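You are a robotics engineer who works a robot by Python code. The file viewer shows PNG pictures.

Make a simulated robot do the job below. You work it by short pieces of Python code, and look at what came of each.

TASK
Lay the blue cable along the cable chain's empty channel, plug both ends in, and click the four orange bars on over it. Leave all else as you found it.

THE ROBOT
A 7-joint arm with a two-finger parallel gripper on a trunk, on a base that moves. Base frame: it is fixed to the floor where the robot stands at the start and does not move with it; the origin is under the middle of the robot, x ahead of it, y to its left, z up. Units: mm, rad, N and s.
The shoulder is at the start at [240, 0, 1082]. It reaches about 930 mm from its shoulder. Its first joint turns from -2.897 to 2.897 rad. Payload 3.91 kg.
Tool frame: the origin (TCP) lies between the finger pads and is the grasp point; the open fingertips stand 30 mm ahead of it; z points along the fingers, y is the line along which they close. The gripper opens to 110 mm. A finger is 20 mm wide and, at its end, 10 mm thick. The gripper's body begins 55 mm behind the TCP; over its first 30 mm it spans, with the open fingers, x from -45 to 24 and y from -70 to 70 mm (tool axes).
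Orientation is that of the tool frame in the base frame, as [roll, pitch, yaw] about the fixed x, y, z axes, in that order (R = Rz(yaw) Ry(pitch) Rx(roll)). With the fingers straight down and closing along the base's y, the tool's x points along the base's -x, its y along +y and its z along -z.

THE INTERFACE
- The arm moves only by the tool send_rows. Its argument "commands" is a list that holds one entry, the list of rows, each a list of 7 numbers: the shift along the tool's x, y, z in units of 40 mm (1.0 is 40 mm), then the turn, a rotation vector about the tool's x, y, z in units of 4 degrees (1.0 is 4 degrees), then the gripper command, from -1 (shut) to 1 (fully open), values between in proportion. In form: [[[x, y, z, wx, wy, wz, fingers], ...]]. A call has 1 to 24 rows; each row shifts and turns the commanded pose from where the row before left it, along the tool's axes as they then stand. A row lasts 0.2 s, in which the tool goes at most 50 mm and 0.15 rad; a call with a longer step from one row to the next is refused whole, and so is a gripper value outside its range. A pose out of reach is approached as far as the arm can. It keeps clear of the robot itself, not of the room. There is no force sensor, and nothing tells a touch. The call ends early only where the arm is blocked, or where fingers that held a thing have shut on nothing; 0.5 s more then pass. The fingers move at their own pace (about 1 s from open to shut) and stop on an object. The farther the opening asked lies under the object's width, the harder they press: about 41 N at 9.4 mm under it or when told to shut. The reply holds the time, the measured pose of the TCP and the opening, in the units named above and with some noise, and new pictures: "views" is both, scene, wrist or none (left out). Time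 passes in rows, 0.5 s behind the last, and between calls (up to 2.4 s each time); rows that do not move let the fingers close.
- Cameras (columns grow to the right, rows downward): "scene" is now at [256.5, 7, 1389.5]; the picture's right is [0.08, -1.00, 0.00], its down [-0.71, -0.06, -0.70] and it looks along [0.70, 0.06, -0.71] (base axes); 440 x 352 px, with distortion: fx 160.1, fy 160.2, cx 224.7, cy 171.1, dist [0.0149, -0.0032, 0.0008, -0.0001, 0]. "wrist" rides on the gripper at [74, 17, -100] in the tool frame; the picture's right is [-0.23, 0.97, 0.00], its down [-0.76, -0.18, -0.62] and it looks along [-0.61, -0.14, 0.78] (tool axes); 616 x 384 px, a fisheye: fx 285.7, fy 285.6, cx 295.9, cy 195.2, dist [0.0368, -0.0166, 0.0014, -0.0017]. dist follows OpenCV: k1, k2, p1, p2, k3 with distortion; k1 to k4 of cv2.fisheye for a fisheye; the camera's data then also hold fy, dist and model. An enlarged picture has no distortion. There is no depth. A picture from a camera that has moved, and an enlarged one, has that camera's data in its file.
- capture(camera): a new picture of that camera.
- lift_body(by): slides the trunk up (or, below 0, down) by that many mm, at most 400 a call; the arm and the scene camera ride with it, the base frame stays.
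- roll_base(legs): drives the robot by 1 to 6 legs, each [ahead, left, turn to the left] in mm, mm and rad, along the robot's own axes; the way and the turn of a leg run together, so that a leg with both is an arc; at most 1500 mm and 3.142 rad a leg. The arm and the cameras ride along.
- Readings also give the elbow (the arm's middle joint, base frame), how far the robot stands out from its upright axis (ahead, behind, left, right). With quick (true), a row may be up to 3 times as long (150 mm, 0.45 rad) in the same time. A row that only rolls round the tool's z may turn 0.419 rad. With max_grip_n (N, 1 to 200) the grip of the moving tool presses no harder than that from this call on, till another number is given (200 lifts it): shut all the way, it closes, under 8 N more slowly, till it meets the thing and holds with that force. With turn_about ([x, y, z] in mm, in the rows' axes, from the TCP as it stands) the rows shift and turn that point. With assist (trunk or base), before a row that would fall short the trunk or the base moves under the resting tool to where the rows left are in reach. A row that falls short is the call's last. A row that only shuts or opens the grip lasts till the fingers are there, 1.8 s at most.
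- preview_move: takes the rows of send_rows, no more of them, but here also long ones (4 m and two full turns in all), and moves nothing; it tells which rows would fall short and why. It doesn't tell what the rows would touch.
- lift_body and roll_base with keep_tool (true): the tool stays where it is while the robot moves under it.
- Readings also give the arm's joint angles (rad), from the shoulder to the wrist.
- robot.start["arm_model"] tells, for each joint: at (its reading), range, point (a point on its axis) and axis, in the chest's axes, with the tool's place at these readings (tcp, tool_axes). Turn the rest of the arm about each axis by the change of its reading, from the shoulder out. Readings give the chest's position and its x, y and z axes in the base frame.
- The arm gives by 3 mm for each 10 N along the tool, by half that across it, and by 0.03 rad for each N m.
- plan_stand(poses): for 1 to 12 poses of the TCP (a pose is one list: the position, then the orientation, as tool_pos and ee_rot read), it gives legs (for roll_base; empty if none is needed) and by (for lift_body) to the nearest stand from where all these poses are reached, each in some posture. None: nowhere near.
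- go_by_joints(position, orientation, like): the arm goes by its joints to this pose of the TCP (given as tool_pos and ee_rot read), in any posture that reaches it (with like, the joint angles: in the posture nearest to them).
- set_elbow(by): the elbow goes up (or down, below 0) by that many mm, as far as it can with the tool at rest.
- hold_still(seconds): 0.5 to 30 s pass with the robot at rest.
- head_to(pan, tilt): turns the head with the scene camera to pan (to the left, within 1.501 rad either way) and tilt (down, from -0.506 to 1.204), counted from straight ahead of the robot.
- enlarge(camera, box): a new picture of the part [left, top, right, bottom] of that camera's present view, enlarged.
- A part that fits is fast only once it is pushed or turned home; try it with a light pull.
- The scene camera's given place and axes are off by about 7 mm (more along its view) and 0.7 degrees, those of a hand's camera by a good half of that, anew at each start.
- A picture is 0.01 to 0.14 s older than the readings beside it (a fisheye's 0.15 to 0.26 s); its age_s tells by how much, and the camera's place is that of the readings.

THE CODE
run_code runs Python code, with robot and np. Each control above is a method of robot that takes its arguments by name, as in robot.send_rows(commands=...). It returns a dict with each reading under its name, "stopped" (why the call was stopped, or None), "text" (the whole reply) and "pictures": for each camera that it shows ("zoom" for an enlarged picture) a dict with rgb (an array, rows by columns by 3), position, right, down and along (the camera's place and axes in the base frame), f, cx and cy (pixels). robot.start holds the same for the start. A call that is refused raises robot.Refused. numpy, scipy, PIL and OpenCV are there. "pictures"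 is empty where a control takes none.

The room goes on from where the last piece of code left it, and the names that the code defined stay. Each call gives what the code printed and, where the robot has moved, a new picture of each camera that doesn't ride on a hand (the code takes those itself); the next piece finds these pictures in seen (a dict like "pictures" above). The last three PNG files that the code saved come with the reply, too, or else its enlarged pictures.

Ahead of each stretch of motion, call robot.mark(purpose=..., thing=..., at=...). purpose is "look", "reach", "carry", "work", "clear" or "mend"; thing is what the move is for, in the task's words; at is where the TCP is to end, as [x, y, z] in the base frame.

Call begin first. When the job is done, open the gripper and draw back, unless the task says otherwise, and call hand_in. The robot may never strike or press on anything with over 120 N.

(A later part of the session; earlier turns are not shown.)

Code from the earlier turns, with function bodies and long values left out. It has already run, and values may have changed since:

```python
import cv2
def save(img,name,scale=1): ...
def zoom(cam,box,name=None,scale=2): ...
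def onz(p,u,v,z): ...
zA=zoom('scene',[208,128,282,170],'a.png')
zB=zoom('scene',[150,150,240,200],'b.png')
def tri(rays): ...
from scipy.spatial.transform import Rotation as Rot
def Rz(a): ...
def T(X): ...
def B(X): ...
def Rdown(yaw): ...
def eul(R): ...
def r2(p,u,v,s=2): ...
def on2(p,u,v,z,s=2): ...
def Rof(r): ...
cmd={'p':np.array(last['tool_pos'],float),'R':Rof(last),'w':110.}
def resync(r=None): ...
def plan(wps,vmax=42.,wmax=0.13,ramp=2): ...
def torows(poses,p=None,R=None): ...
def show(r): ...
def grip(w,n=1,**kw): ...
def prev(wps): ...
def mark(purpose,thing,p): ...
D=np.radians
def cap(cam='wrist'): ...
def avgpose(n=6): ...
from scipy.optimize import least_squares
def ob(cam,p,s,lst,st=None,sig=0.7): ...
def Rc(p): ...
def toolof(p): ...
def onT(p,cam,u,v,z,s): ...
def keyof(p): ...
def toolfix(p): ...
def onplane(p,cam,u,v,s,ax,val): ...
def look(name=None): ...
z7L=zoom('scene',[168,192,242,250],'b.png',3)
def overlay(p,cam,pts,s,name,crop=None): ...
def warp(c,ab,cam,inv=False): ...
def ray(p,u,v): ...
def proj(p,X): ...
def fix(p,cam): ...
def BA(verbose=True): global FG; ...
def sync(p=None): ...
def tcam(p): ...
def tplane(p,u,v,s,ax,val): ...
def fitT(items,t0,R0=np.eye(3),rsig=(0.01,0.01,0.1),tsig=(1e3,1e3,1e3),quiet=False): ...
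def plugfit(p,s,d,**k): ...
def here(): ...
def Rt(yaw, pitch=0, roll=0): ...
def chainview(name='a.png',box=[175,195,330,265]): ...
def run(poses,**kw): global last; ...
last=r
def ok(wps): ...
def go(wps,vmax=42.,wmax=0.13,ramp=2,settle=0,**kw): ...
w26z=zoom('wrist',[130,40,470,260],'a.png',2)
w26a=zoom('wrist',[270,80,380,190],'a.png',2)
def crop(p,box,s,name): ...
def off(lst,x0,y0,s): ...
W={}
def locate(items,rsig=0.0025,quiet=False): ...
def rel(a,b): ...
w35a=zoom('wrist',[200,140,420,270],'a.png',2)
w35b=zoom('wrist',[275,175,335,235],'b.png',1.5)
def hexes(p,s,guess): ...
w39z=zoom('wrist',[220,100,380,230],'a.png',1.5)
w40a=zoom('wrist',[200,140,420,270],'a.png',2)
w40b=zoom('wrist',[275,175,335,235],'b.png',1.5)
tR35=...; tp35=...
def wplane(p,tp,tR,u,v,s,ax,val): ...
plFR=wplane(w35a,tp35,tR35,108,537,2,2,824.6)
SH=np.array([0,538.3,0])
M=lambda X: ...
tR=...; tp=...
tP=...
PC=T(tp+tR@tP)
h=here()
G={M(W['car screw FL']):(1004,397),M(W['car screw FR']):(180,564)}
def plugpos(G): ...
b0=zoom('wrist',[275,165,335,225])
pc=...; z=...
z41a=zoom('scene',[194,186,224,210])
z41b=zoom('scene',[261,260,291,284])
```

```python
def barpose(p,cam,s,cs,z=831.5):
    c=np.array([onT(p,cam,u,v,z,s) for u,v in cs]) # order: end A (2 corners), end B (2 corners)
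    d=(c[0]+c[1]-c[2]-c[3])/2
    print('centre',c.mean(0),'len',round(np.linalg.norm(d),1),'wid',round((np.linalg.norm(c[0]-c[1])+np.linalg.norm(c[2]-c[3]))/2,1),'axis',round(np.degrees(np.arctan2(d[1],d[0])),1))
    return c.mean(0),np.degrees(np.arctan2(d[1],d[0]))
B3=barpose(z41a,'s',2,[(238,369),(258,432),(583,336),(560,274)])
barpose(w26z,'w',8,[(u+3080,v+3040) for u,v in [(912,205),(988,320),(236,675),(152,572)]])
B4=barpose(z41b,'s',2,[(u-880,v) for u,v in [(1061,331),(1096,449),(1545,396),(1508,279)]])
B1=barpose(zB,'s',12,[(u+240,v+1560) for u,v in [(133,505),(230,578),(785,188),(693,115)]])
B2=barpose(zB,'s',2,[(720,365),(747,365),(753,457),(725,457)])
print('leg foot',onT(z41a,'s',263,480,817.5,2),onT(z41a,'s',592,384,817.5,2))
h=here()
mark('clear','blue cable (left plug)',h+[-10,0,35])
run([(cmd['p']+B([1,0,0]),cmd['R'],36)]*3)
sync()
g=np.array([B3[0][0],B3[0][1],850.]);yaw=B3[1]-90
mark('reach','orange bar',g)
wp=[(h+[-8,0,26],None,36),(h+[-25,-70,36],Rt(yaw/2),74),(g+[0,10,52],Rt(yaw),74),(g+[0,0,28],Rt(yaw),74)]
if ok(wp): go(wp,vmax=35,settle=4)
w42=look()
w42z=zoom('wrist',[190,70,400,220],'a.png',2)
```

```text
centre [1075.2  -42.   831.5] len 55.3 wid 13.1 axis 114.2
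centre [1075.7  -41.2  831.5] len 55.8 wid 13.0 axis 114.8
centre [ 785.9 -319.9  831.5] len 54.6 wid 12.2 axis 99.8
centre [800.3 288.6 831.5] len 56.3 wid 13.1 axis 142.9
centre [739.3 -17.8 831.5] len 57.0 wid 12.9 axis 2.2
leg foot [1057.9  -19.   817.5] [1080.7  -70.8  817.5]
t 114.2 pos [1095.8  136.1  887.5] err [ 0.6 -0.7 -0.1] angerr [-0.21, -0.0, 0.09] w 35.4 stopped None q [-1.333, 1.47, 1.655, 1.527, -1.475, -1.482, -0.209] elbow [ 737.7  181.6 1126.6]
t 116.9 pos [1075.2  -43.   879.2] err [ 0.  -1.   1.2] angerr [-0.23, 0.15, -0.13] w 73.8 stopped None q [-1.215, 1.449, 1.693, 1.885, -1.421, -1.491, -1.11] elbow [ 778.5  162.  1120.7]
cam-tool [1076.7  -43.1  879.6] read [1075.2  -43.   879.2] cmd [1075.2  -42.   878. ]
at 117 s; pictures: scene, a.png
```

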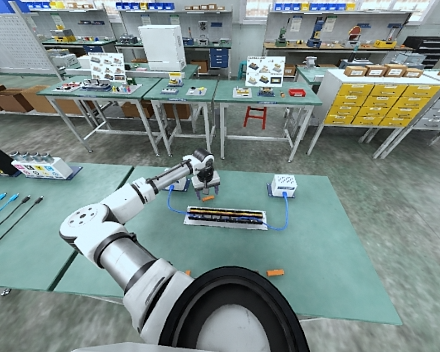

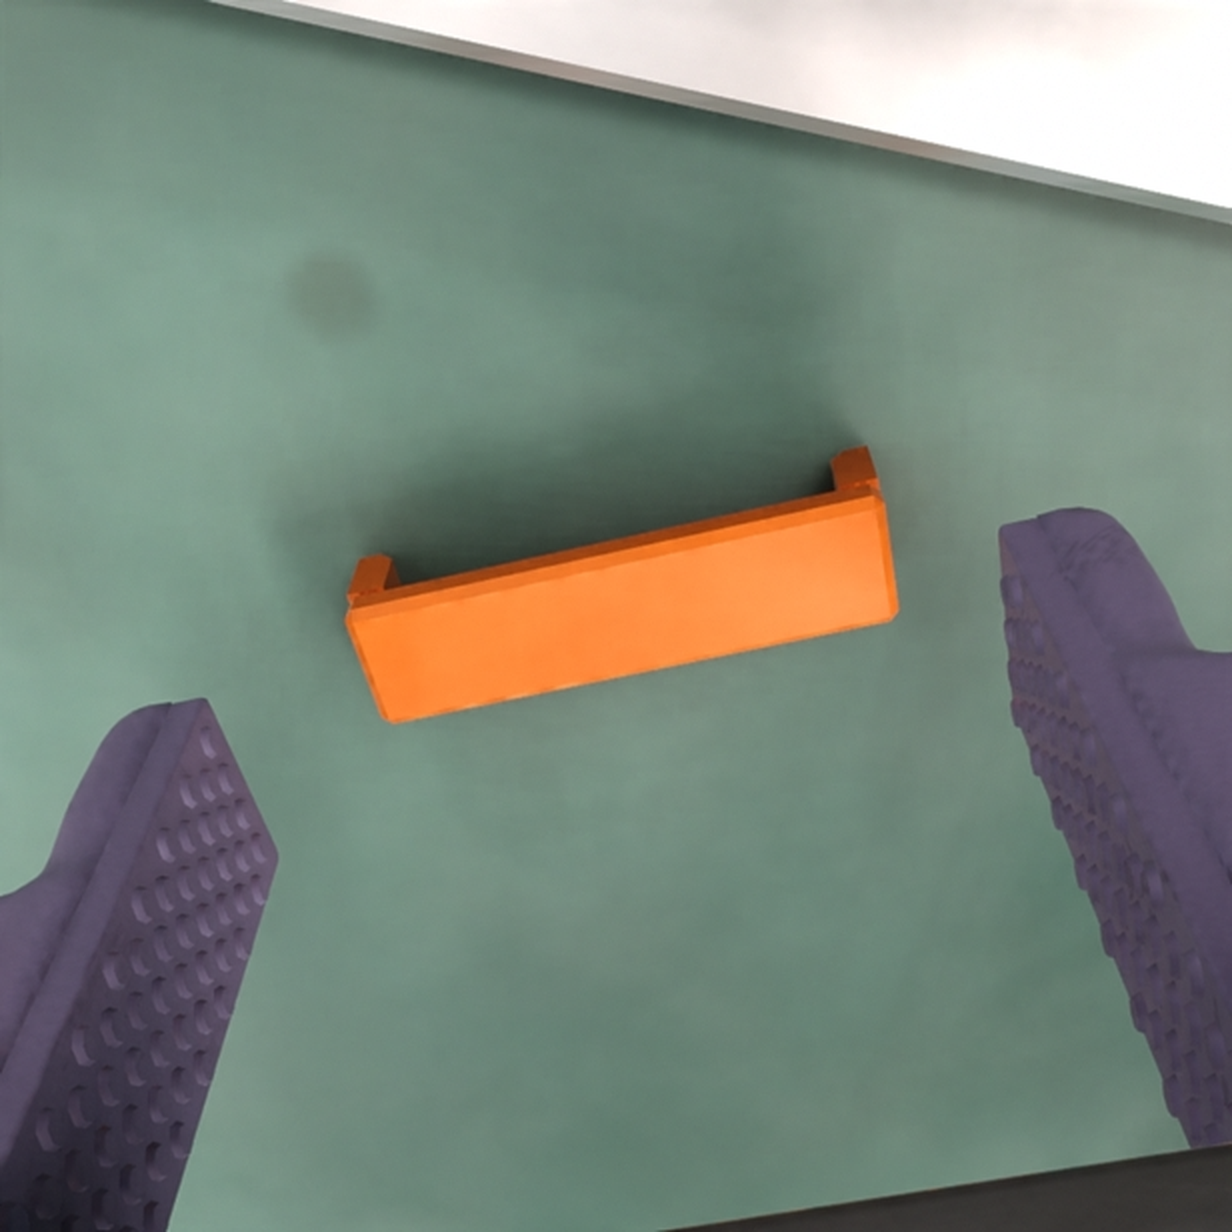

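```python
for zt in (46.8,47.8,48.8):
    c=np.array([tplane(w42z,u,v,2,2,zt) for u,v in [(356,622),(874,505),(889,616),(394,719)]])
    d=(c[1]+c[2]-c[0]-c[3])/2
    print(zt,c.mean(0),round(np.linalg.norm(d),2),round(np.linalg.norm(c[0]+c[1]-c[2]-c[3])/2,2),round(np.degrees(np.arctan2(-d[0],d[1])),2),[tplane(w42z,u,v,2,0,c[i,0]+1) for i,(u,v) in enumerate([(361,558),(868,447)])])
print(T(tri([r2(fix(w26z,'w'),573+3080,443+3040,8),r2(fix(w42z,'w'),628,617,2),r2(fix(zA,'s'),247,232,2),r2(fix(z7L,'s'),656,177,3)])[0]))
```

```text
46.8 [ 0.   1.1 46.8] 54.25 12.25 -0.29 [array([  6.9, -27.1,  60.7]), array([ 7.4, 29.4, 59. ])]
47.8 [-0.5  1.  47.8] 54.62 12.34 -0.29 [array([  6.5, -27.4,  61.8]), array([ 6.9, 29.5, 60.1])]
48.8 [-1.   0.9 48.8] 55.0 12.42 -0.29 [array([  6. , -27.7,  62.9]), array([ 6.5, 29.5, 61.2])]
[1076.6  -40.7  830.3]
at 117 s; pictures: none, as the robot has not moved
```

```python
BAR={'nl':(6.2,-27.5,0),'nr':(6.2,27.5,0),'fr':(-6.2,27.5,0),'fl':(-6.2,-27.5,0),'ll':(7.2,-28.5,13),'lr':(7.2,28.5,13)}
SLOT=[(W['F%d'%(2*i+1)][1]+W['F%d'%(2*i+2)][1])/2 for i in range(4)];UC=983.4;print(SLOT)
def takebar(t,dz):
    Rn=cmd['R']@Rot.from_euler('z',dz).as_matrix()
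    g=T(cmd['p']+cmd['R']@np.array(t)-Rn@np.array([0,0,19.3]));print('grasp',g)
    go([(g+[0,0,14],Rn,72),(g,Rn,70)],vmax=14,ramp=1,settle=1)
    grip(0,3); return g
sync(w42)
g=takebar([-1,0.9,48.8],D(-0.3))
mark('carry','orange bar',(UC,SLOT[1],872.6))
wp=[(g+[0,0,30],None,None),((1020,-75,912),Rt(70),None),((UC,SLOT[1],903),Rt(90),None),((UC,SLOT[1],888),Rt(90),None)]
if ok(wp): go(wp,vmax=28,settle=4)
w43=look()
w43z=zoom('wrist',[190,60,410,260],'a.png',2)
z43=zoom('scene',[185,185,260,245],'c.png',2.5)
```

```text
[np.float64(-12.313506886495496), np.float64(-92.1135068864955), np.float64(-171.9135068864955), np.float64(-251.71350688649545)]
grasp [1076.3  -41.5  849.5]
t 118.1 pos [1074.   -37.4  850. ] err [-2.3  4.1  0.5] angerr [-0.23, 0.02, -0.03] w 69.7 stopped None q [-1.218, 1.405, 1.737, 1.859, -1.368, -1.461, -1.101] elbow [ 774.1  158.1 1098.7]
t 119.0 pos [1074.2  -37.9  849.9] err [-2.1  3.6  0.4] angerr [-0.1, 0.14, 0.09] w 55.9 stopped None q [-1.215, 1.405, 1.737, 1.861, -1.367, -1.463, -1.105] elbow [ 777.4  157.3 1101.1]
t 122.5 pos [982.7 -89.8 888.2] err [-0.7  2.3  0.2] angerr [-0.0, -0.09, -0.36] w 55.9 stopped None q [-1.339, 1.386, 1.703, 2.234, -1.346, -1.581, -2.478] elbow [ 737.9  174.1 1096.2]
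cam-tool [983.6 -91.2 888.6] read [982.7 -89.8 888.2] cmd [983.4 -92.1 888. ]
at 123 s; pictures: scene, a.png, c.png
```

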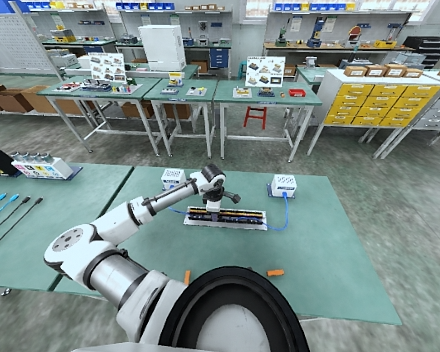

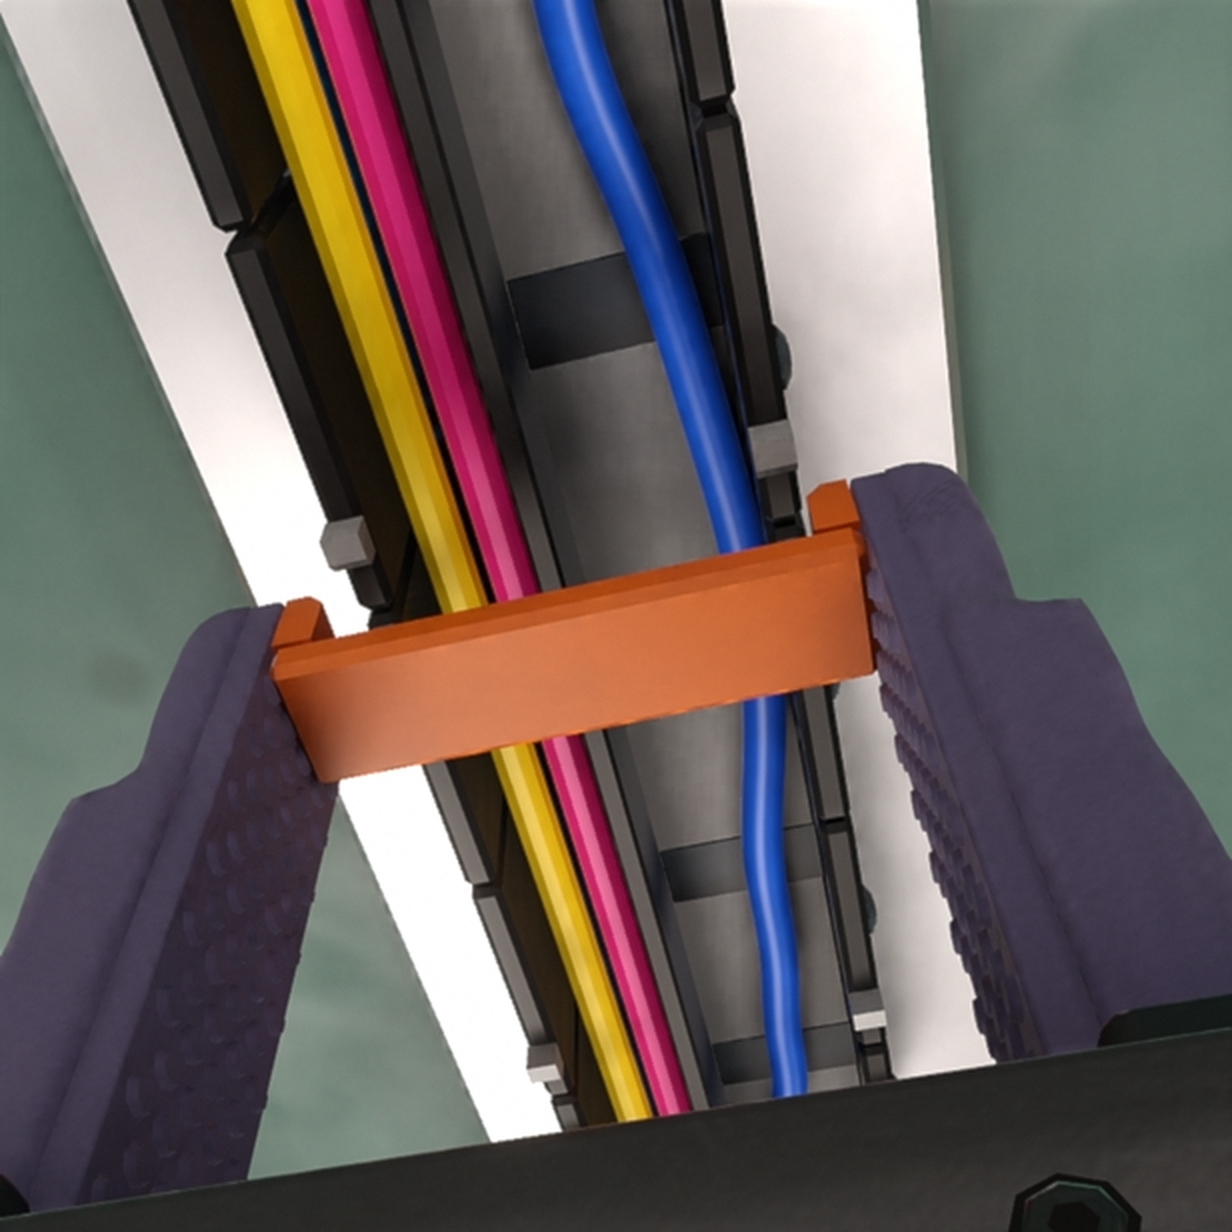

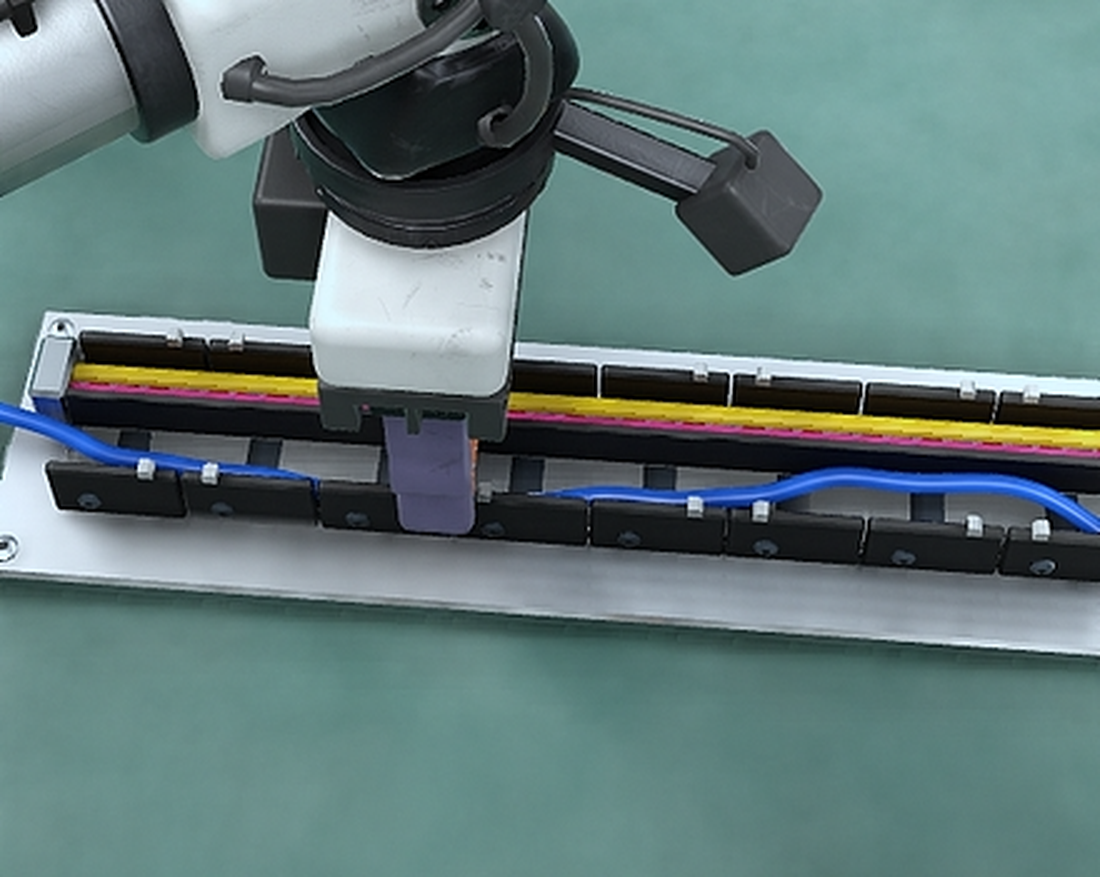

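```python
w43a=zoom('wrist',[215,110,285,180]); w43b=zoom('wrist',[310,95,380,165])
save(np.hstack([w43a['rgb'],w43b['rgb']]),'a.png',1.5)
tp,tR=locate([(w43z,2,dict(F4=(774,457),B4=(342,556),F2=(869,1020),B2=(543,1074)))])
def barfit(items,**k): return fitT([(p,s,BAR[n],*uv) for p,s,d in items for n,uv in d.items()],np.array([0,0,19.3]),**k)
tB,RB=barfit([(w43z,2,dict(nl=(279,683),nr=(858,555),fr=(869,669),fl=(326,779),ll=(289,603),lr=(846,480)))],rsig=(.01,.02,.02))
print('bar top',T(tp+tR@tB),'axis',T(tR@RB[:,1])*57)
```

```text
tool at [983.41, -90.1, 887.14] sd [0.2 0.3 0.4] rot vs cmd [0.05, -0.02, -0.45] res [-0.3  0.6  0.3 -0.7  0.1  0.1 -0.   0. ]
fit t [1.11, -0.16, 18.8] rot deg [0.04, 0.94, -0.59] sd [0.2 0.1 0.4] [0.5 0.7 0.3] res [ 0.6 -1.5 -0.9  0.5  1.5  0.2 -0.1  0.7 -0.5  0.4 -0.6 -0.2]
bar top [983.6 -91.2 868.3] axis [-57.   -0.1  -0.1]
at 123 s; pictures: a.png
```

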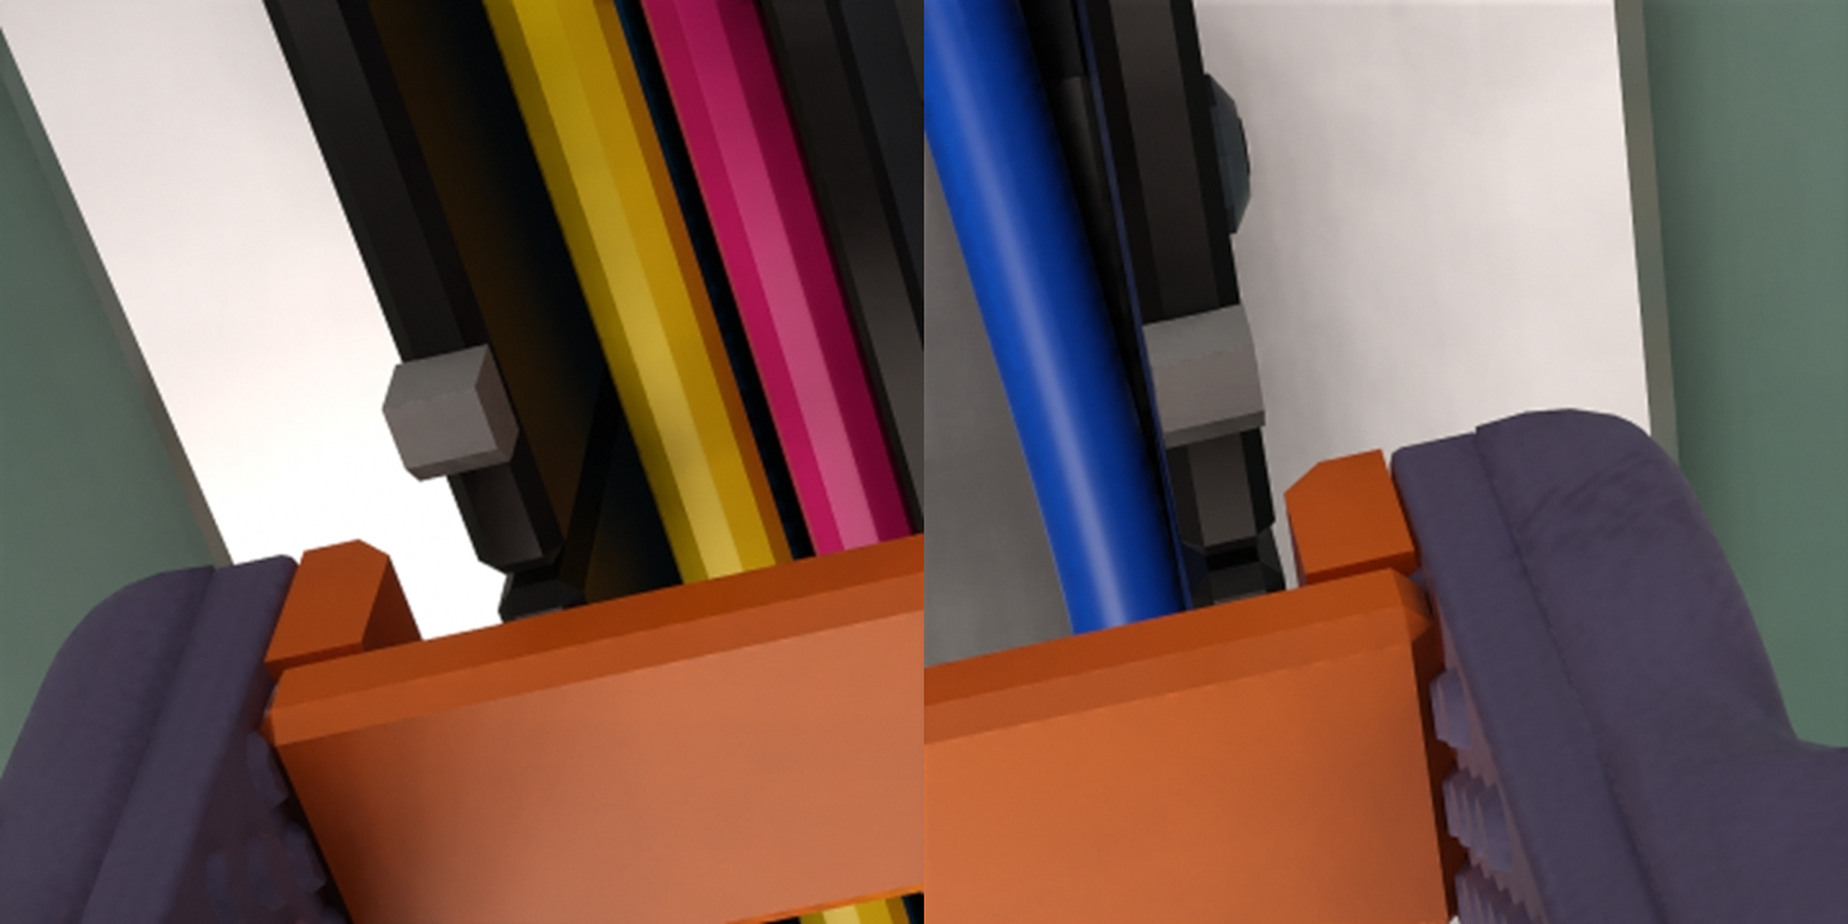

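```python
cmd['p']=tp; h=here(); bt=T(tp+tR@tB)
d=np.array([UC,SLOT[1],853.6])-bt; seat=h+d; print(seat)
mark('work','orange bar',seat)
go([(seat+[0,0,11.5],None,None),(seat+[0,0,-6],None,None)],vmax=5,ramp=1,settle=4)
w44=look()
w44z=zoom('wrist',[190,60,410,260],'a.png',2)
w44a=zoom('wrist',[215,110,285,180]); w44b=zoom('wrist',[310,95,380,165])
save(np.hstack([w44a['rgb'],w44b['rgb']]),'b.png',1.5)
```

```text
[983.2 -91.  872.4]
t 124.6 pos [982.4 -90.2 873.2] err [-0.8  0.8  6.8] angerr [-0.06, -0.15, -0.36] w 55.9 stopped None q [-1.342, 1.363, 1.737, 2.224, -1.306, -1.564, -2.47] elbow [ 734.6  170.6 1087.2]
cam-tool [984.4 -89.9 872.9] read [982.4 -90.2 873.2] cmd [983.2 -91.  866.4]
at 125 s; pictures: scene, a.png, b.png
```

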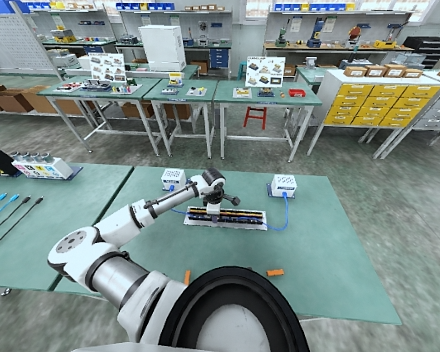

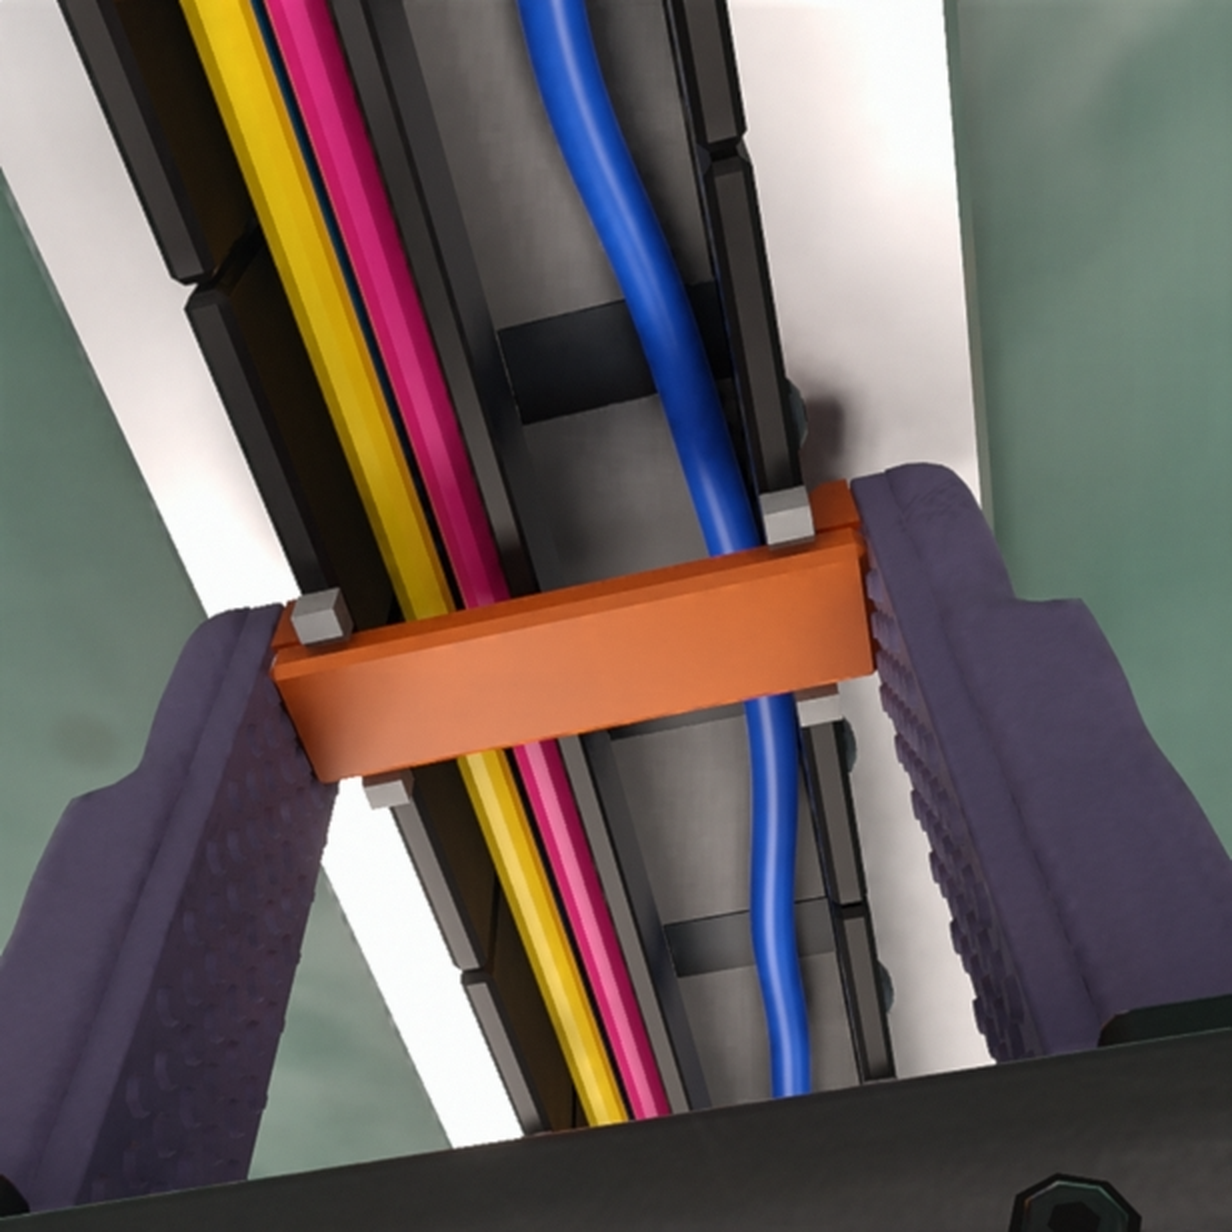

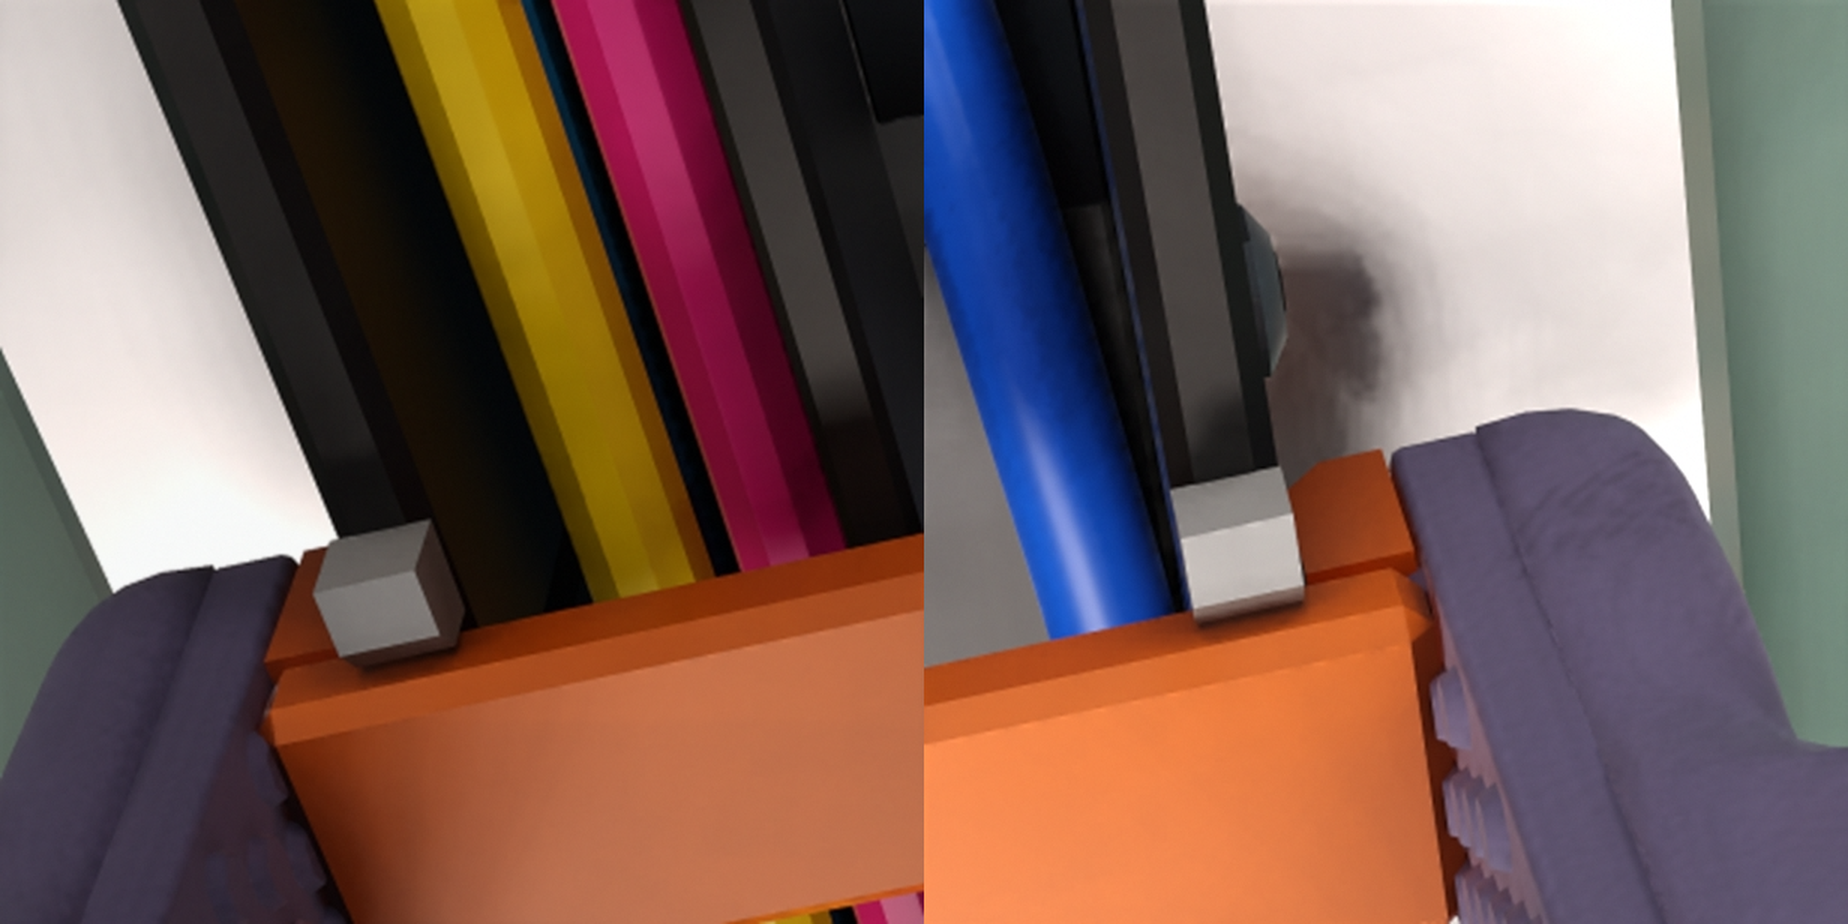

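```python
tp,tR=locate([(w44z,2,dict(F4=(789,522),B4=(316,623),F3=(820,714),B3=(386,798)))]);print('bar top',T(tp+tR@tB))
def pegview():
    a=zoom('wrist',[222,135,272,185]);b=zoom('wrist',[318,115,368,165]);return np.vstack([a['rgb'],b['rgb']])
v0=pegview()
go([(seat+[0,0,-11],None,None)],vmax=3,ramp=1,settle=3); v1=pegview(); w45z=zoom('wrist',[190,60,410,260])
go([(seat+[0,0,2],None,None)],vmax=6,ramp=1,settle=4); v2=pegview(); w46z=zoom('wrist',[190,60,410,260],'b.png',2)
save(np.hstack([v0,v1,v2]),'a.png')
```

```text
tool at [983.37, -89.15, 870.56] sd [0.1 0.3 0.4] rot vs cmd [-0.15, -0.27, -0.47] res [ 1.3  3.  -0.3  3.6  0.8 -4.1 -2.  -3.1]
bar top [983.6 -90.3 851.8]
t 125.9 pos [982.3 -90.2 873.2] err [-0.9  0.8 11.8] angerr [-0.17, -0.26, -0.36] w 55.9 stopped None q [-1.344, 1.361, 1.738, 2.224, -1.304, -1.564, -2.47] elbow [ 732.6  171.5 1087.6]
t 127.6 pos [983.2 -91.6 877.2] err [-0.  -0.5  2.8] angerr [0.11, 0.09, -0.41] w 55.9 stopped None q [-1.339, 1.377, 1.73, 2.229, -1.321, -1.566, -2.477] elbow [ 733.9  170.8 1092.6]
at 128 s; pictures: scene, b.png, a.png
```

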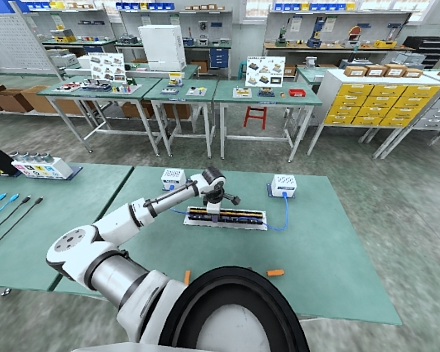

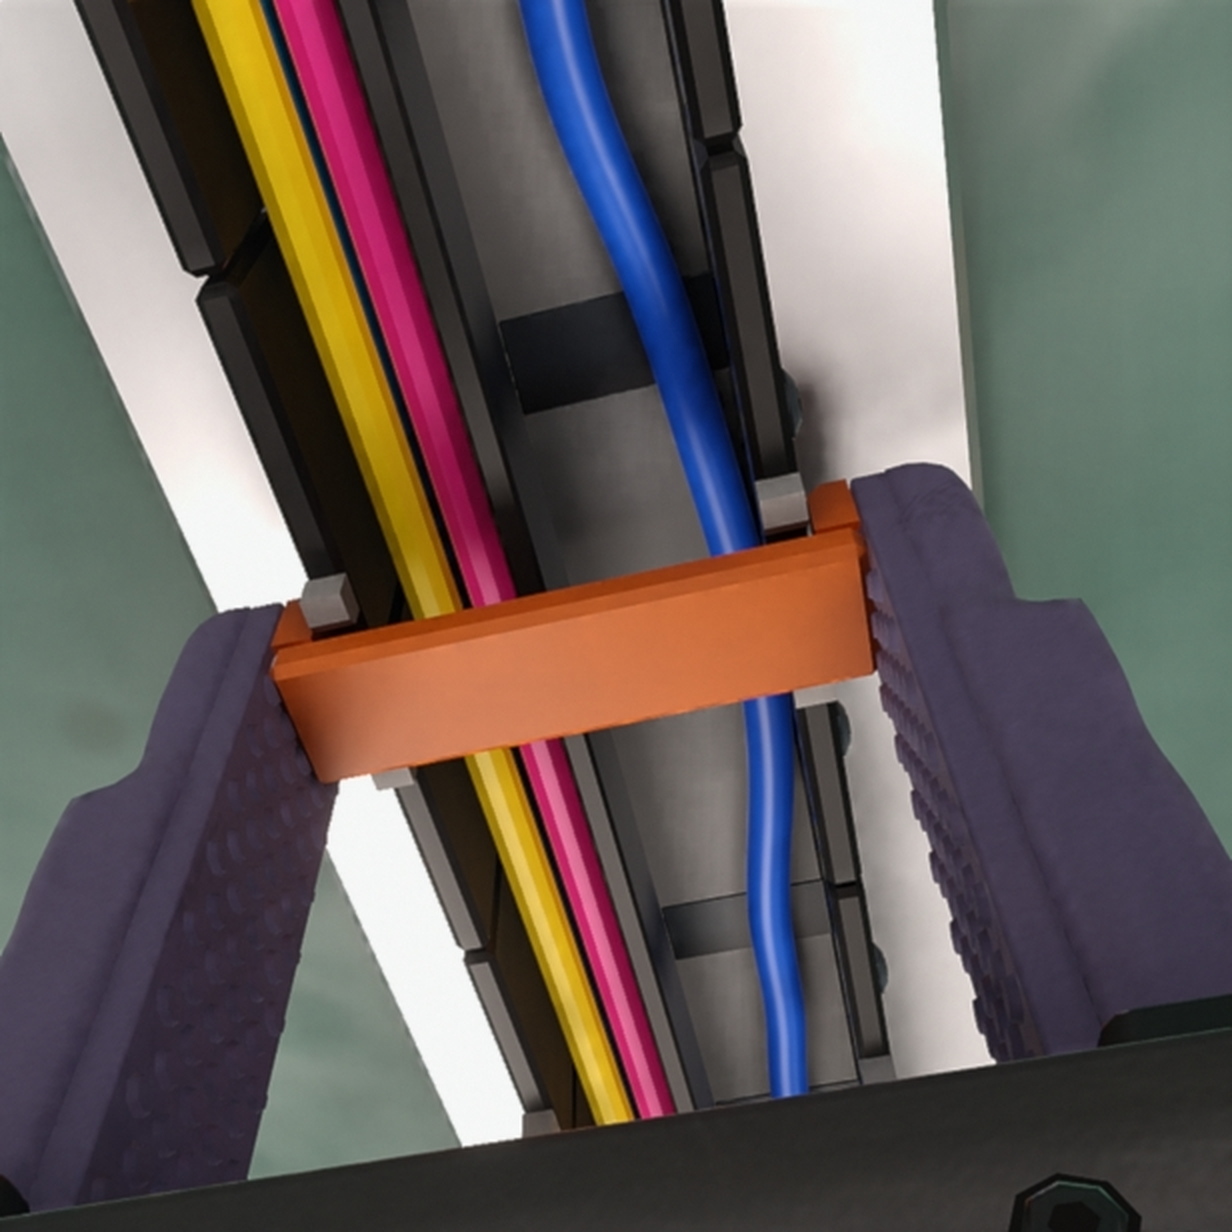

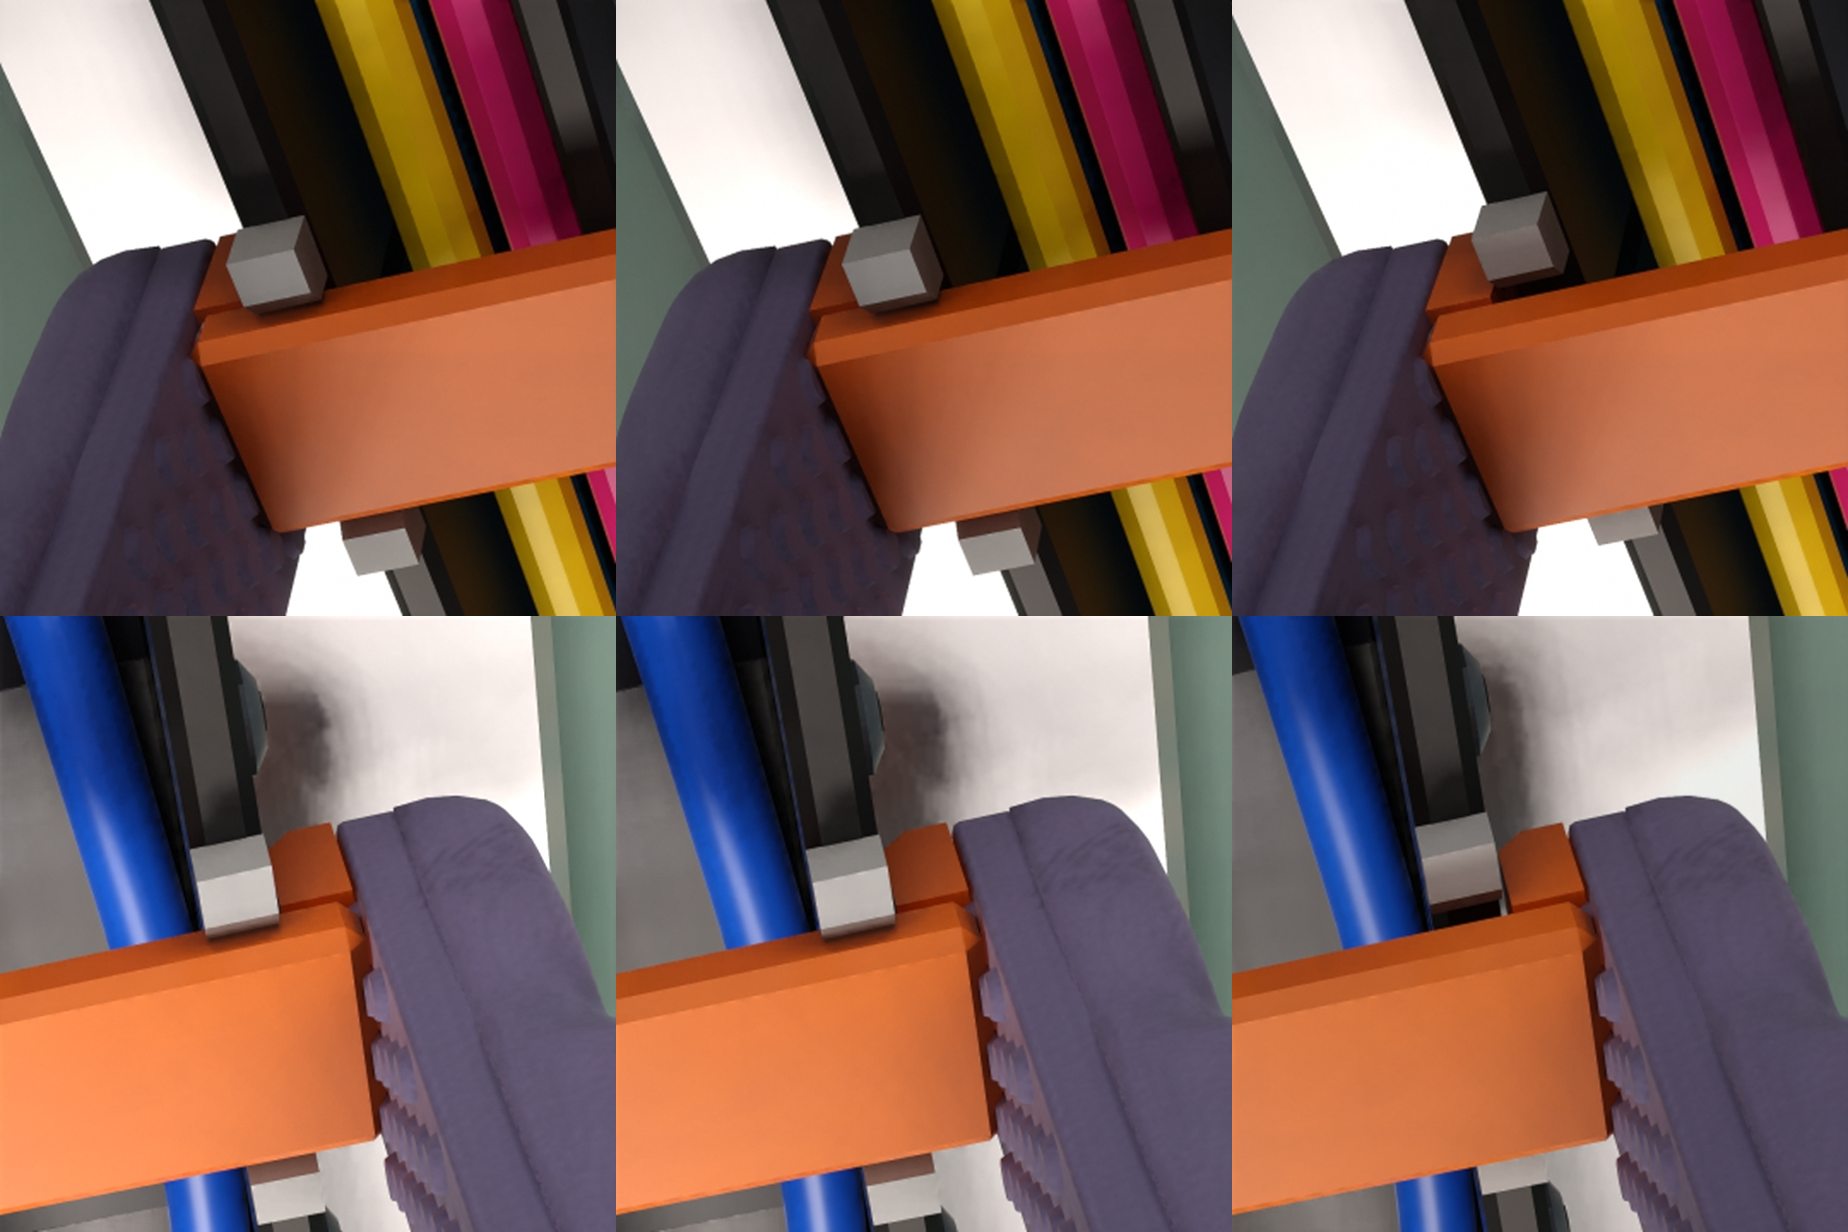

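```python
print('pressed: peg top corners (tool frame) for trial heights')
Bp=[(314,595),(413,572),(440,637),(341,657)]; Fp=[(1181-924,541),(1291-924,516),(1303-924,582),(1194-924,607)]
for z in (17,18,19,20):
    b=np.array([tplane(w44a,u,v,1.5,2,z) for u,v in Bp]);f=np.array([tplane(w44b,u,v,1.5,2,z) for u,v in Fp])
    far=np.array([tplane(w44z,u,v,2,2,z) for u,v in [(820,714),(386,798)]])
    print(z,'B',b.mean(0),'F',f.mean(0),'far',far[0],far[1],'sep',round(f.mean(0)[1]-b.mean(0)[1],2),'xmid',round((b.mean(0)[0]+f.mean(0)[0]+far[:,0].sum())/4,2),'foot',tplane(w44b,1279-924,466,1.5,0,f[1,0]),'size',f[1]-f[3])
print('bar')
for z in (18.8,):
    nr=tplane(w44b,1411-924,644,1.5,2,z);nl=tplane(w44a,277,745,1.5,2,z);print(nl,nr,tplane(w44z,869,669,2,2,z),tplane(w44z,326,779,2,2,z))
    for n,u,v in [('chamf',1401,605),('under',1393,569),('legtop',1414,551),('legbot',1382,450),('leg in',1285,492),('leg in b',1318,463)]: print(n,tplane(w44b,u-924,v,1.5,0,nr[0]+1))
    for n,u,v in [('chamf',273,706),('under',286,671),('legtop',266,664),('legbot',304,552),('leg in',389,556),('leg in b',358,540),('legtop in',361,644)]: print(n,tplane(w43a,u,v,1.5,0,nl[0]+1))
crop(w26a,[100,140,380,280],5,'a.png')
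```

```text
pressed: peg top corners (tool frame) for trial heights
17 B [ 12.5 -21.7  17. ] F [12.8 21.8 17. ] far [-7.4 21.8 17. ] [ -7.6 -21.7  17. ] sep 43.49 xmid 2.6 foot [14.2 23.8 21.1] size [2.7 3.9 0. ]
18 B [ 12.  -22.1  18. ] F [12.3 21.8 18. ] far [-8.1 21.9 18. ] [ -8.3 -22.1  18. ] sep 43.87 xmid 2.0 foot [13.7 23.8 22.1] size [ 2.8  3.9 -0. ]
19 B [ 11.5 -22.4  19. ] F [11.8 21.8 19. ] far [-8.8 21.9 19. ] [ -8.9 -22.4  19. ] sep 44.26 xmid 1.39 foot [13.2 23.9 23.2] size [2.8 4.  0. ]
20 B [ 11.  -22.8  20. ] F [11.3 21.9 20. ] far [-9.5 22.  20. ] [ -9.6 -22.8  20. ] sep 44.64 xmid 0.78 foot [12.7 23.9 24.2] size [2.8 4.  0. ]
bar
[  7.  -28.2  18.8] [ 7.2 27.4 18.8] [-4.6 27.1 18.8] [ -5.2 -27.5  18.8]
chamf [ 8.2 27.4 20. ]
under [ 8.2 27.5 22.9]
legtop [ 8.2 28.4 24. ]
legbot [ 8.2 28.5 32.9]
leg in [ 8.2 24.4 31.1]
leg in b [ 8.2 25.9 33. ]
chamf [  8.  -28.2  20.1]
under [  8.  -28.1  22.7]
legtop [  8.  -29.1  23.7]
legbot [  8.  -29.1  32.8]
leg in [  8.  -25.   30.8]
leg in b [  8.  -26.7  32.8]
legtop in [  8.  -25.1  23.7]
at 128 s; pictures: a.png
```

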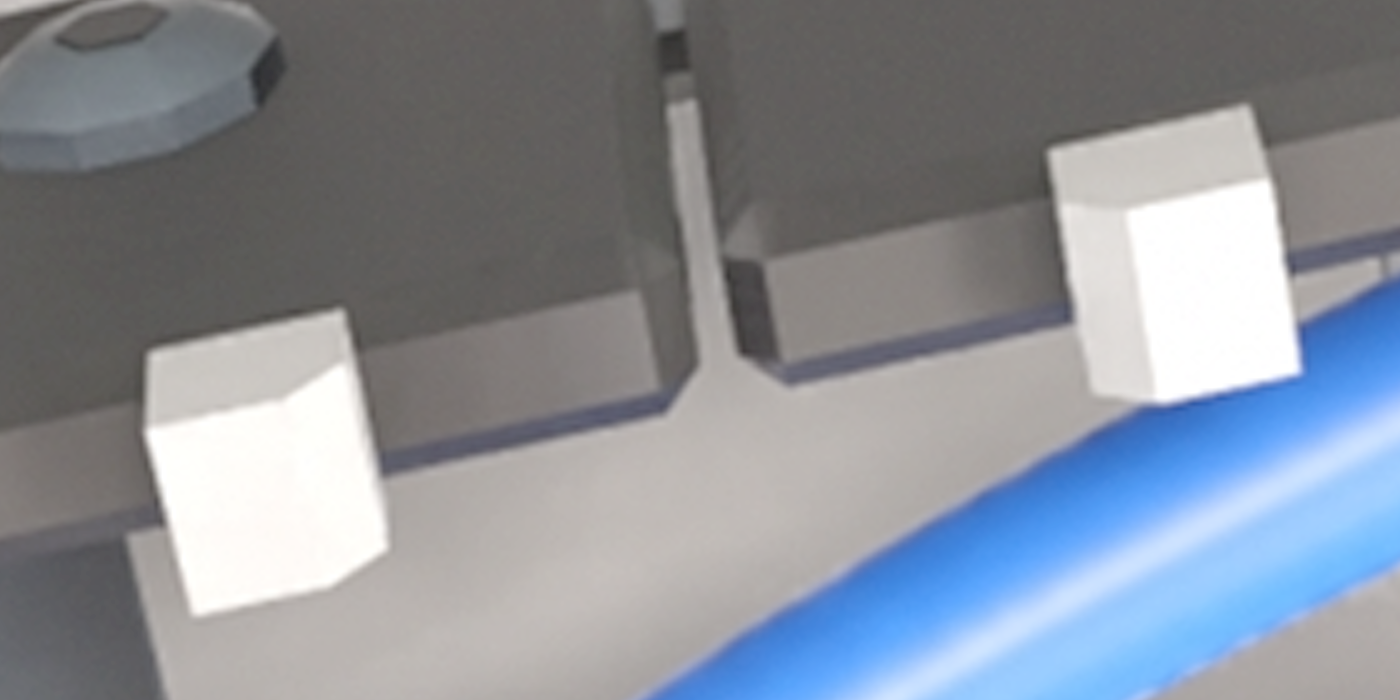

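```python
print(last['text'])
REF=w44z; RP2=[(194,290),(727,148),(472,972),(851,905)]
RX=[tplane(REF,u,v,2,2,22.6) for u,v in RP2]
def gray(p): 
    g=cv2.cvtColor(p['rgb'],cv2.COLOR_RGB2GRAY).astype(np.float32); return cv2.GaussianBlur(np.sqrt(g),(0,0),0.8)
def track(z,ref=None,pts=None,guess=(0,0,0),quiet=False):
    """shift of the chain in the tool frame against the reference picture; +z = hand higher"""
    ref=ref or REF; X=RX if pts is None else pts
    g0,g1=gray(ref),gray(z);q0,q1=tcam(ref),tcam(z);x=np.r_[guess,0,0,0].astype(float)
    for it in range(3):
        R=Rot.from_rotvec(x[3:]).as_matrix();uv=[];sc=[]
        for P in X:
            cs=[P+[a,b,0] for a,b in((-5,-5),(5,-5),(5,5),(-5,5))]
            H=cv2.getPerspectiveTransform(np.float32([proj(q0,c) for c in cs]),np.float32([proj(q1,R@c+x[:3]) for c in cs]))
            gw=cv2.warpPerspective(g0,H,g1.shape[::-1]);c=proj(q1,R@P+x[:3]);i,j=int(c[0]),int(c[1]);r=14;m=16 if it==0 else 4
            res=cv2.matchTemplate(g1[j-r-m:j+r+m+1,i-r-m:i+r+m+1],gw[j-r:j+r+1,i-r:i+r+1],cv2.TM_CCOEFF_NORMED)
            b,a=np.unravel_index(res[1:-1,1:-1].argmax(),(res.shape[0]-2,res.shape[1]-2));a+=1;b+=1
            sp=lambda l,c,r:0.5*(l-r)/(l-2*c+r-1e-9)
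            uv.append(c+[a-m+sp(*res[b,a-1:a+2]),b-m+sp(*res[b-1:b+2,a])]);sc.append(res[b,a])
        f=lambda y:np.r_[np.ravel([proj(q1,Rot.from_rotvec(y[3:]).as_matrix()@P+y[:3])-u for P,u in zip(X,uv)])/0.3,y[3:]/0.004]
        s=least_squares(f,x,x_scale=[1,1,1,.01,.01,.01]);x=s.x
    sh=Rot.from_rotvec(x[3:]).as_matrix()@np.array([0,0,22.6])+x[:3]-[0,0,22.6]
    if not quiet: print('shift',np.round(sh,2).tolist(),'rot',np.round(np.degrees(x[3:]),2).tolist(),'ncc',np.round(min(sc),2),'rms',round(float(np.sqrt(np.mean(s.fun[:-3]**2))*.3),2))
    return sh
track(w45z);track(w46z,guess=(0,0,3));track(w43z,guess=(1,0,14))
```

```text
clock: 127.6
tool_pos: [987.4, -11.7, 877.2]
ee_rot: [3.14, 0.002, -1.497]
width: 55.9
joint angles: [-1.339, 1.377, 1.73, 2.229, -1.321, -1.566, -2.477]
elbow: [717.7, 229.6, 1092.6]
joints allow a turn about the tool's z of: [5.411, -0.524]
trunk travel left (down, up): [-682.0, 0.0]
robot x, y, heading: [387.6, -129.0, 0.073]
stands out: [660.0, 340.0, 406.0, 340.0]
chest position: [528.3, -118.4, 1167.4]
chest axes: [[0.9972, 0.0751, 0.0], [-0.0751, 0.9972, 0.0], [0.0, 0.0, 1.0]]
head pan, tilt: [0.08, 0.791]
shift [0.0, 0.01, -0.01] rot [-0.08, -0.02, 0.02] ncc 1.0 rms 0.03
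shift [-0.51, -0.08, 3.93] rot [0.11, 0.1, -0.01] ncc 1.0 rms 0.05
shift [-0.1, 0.31, 15.25] rot [0.13, 0.13, 0.01] ncc 0.99 rms 0.06
at 128 s; pictures: none, as the robot has not moved
```

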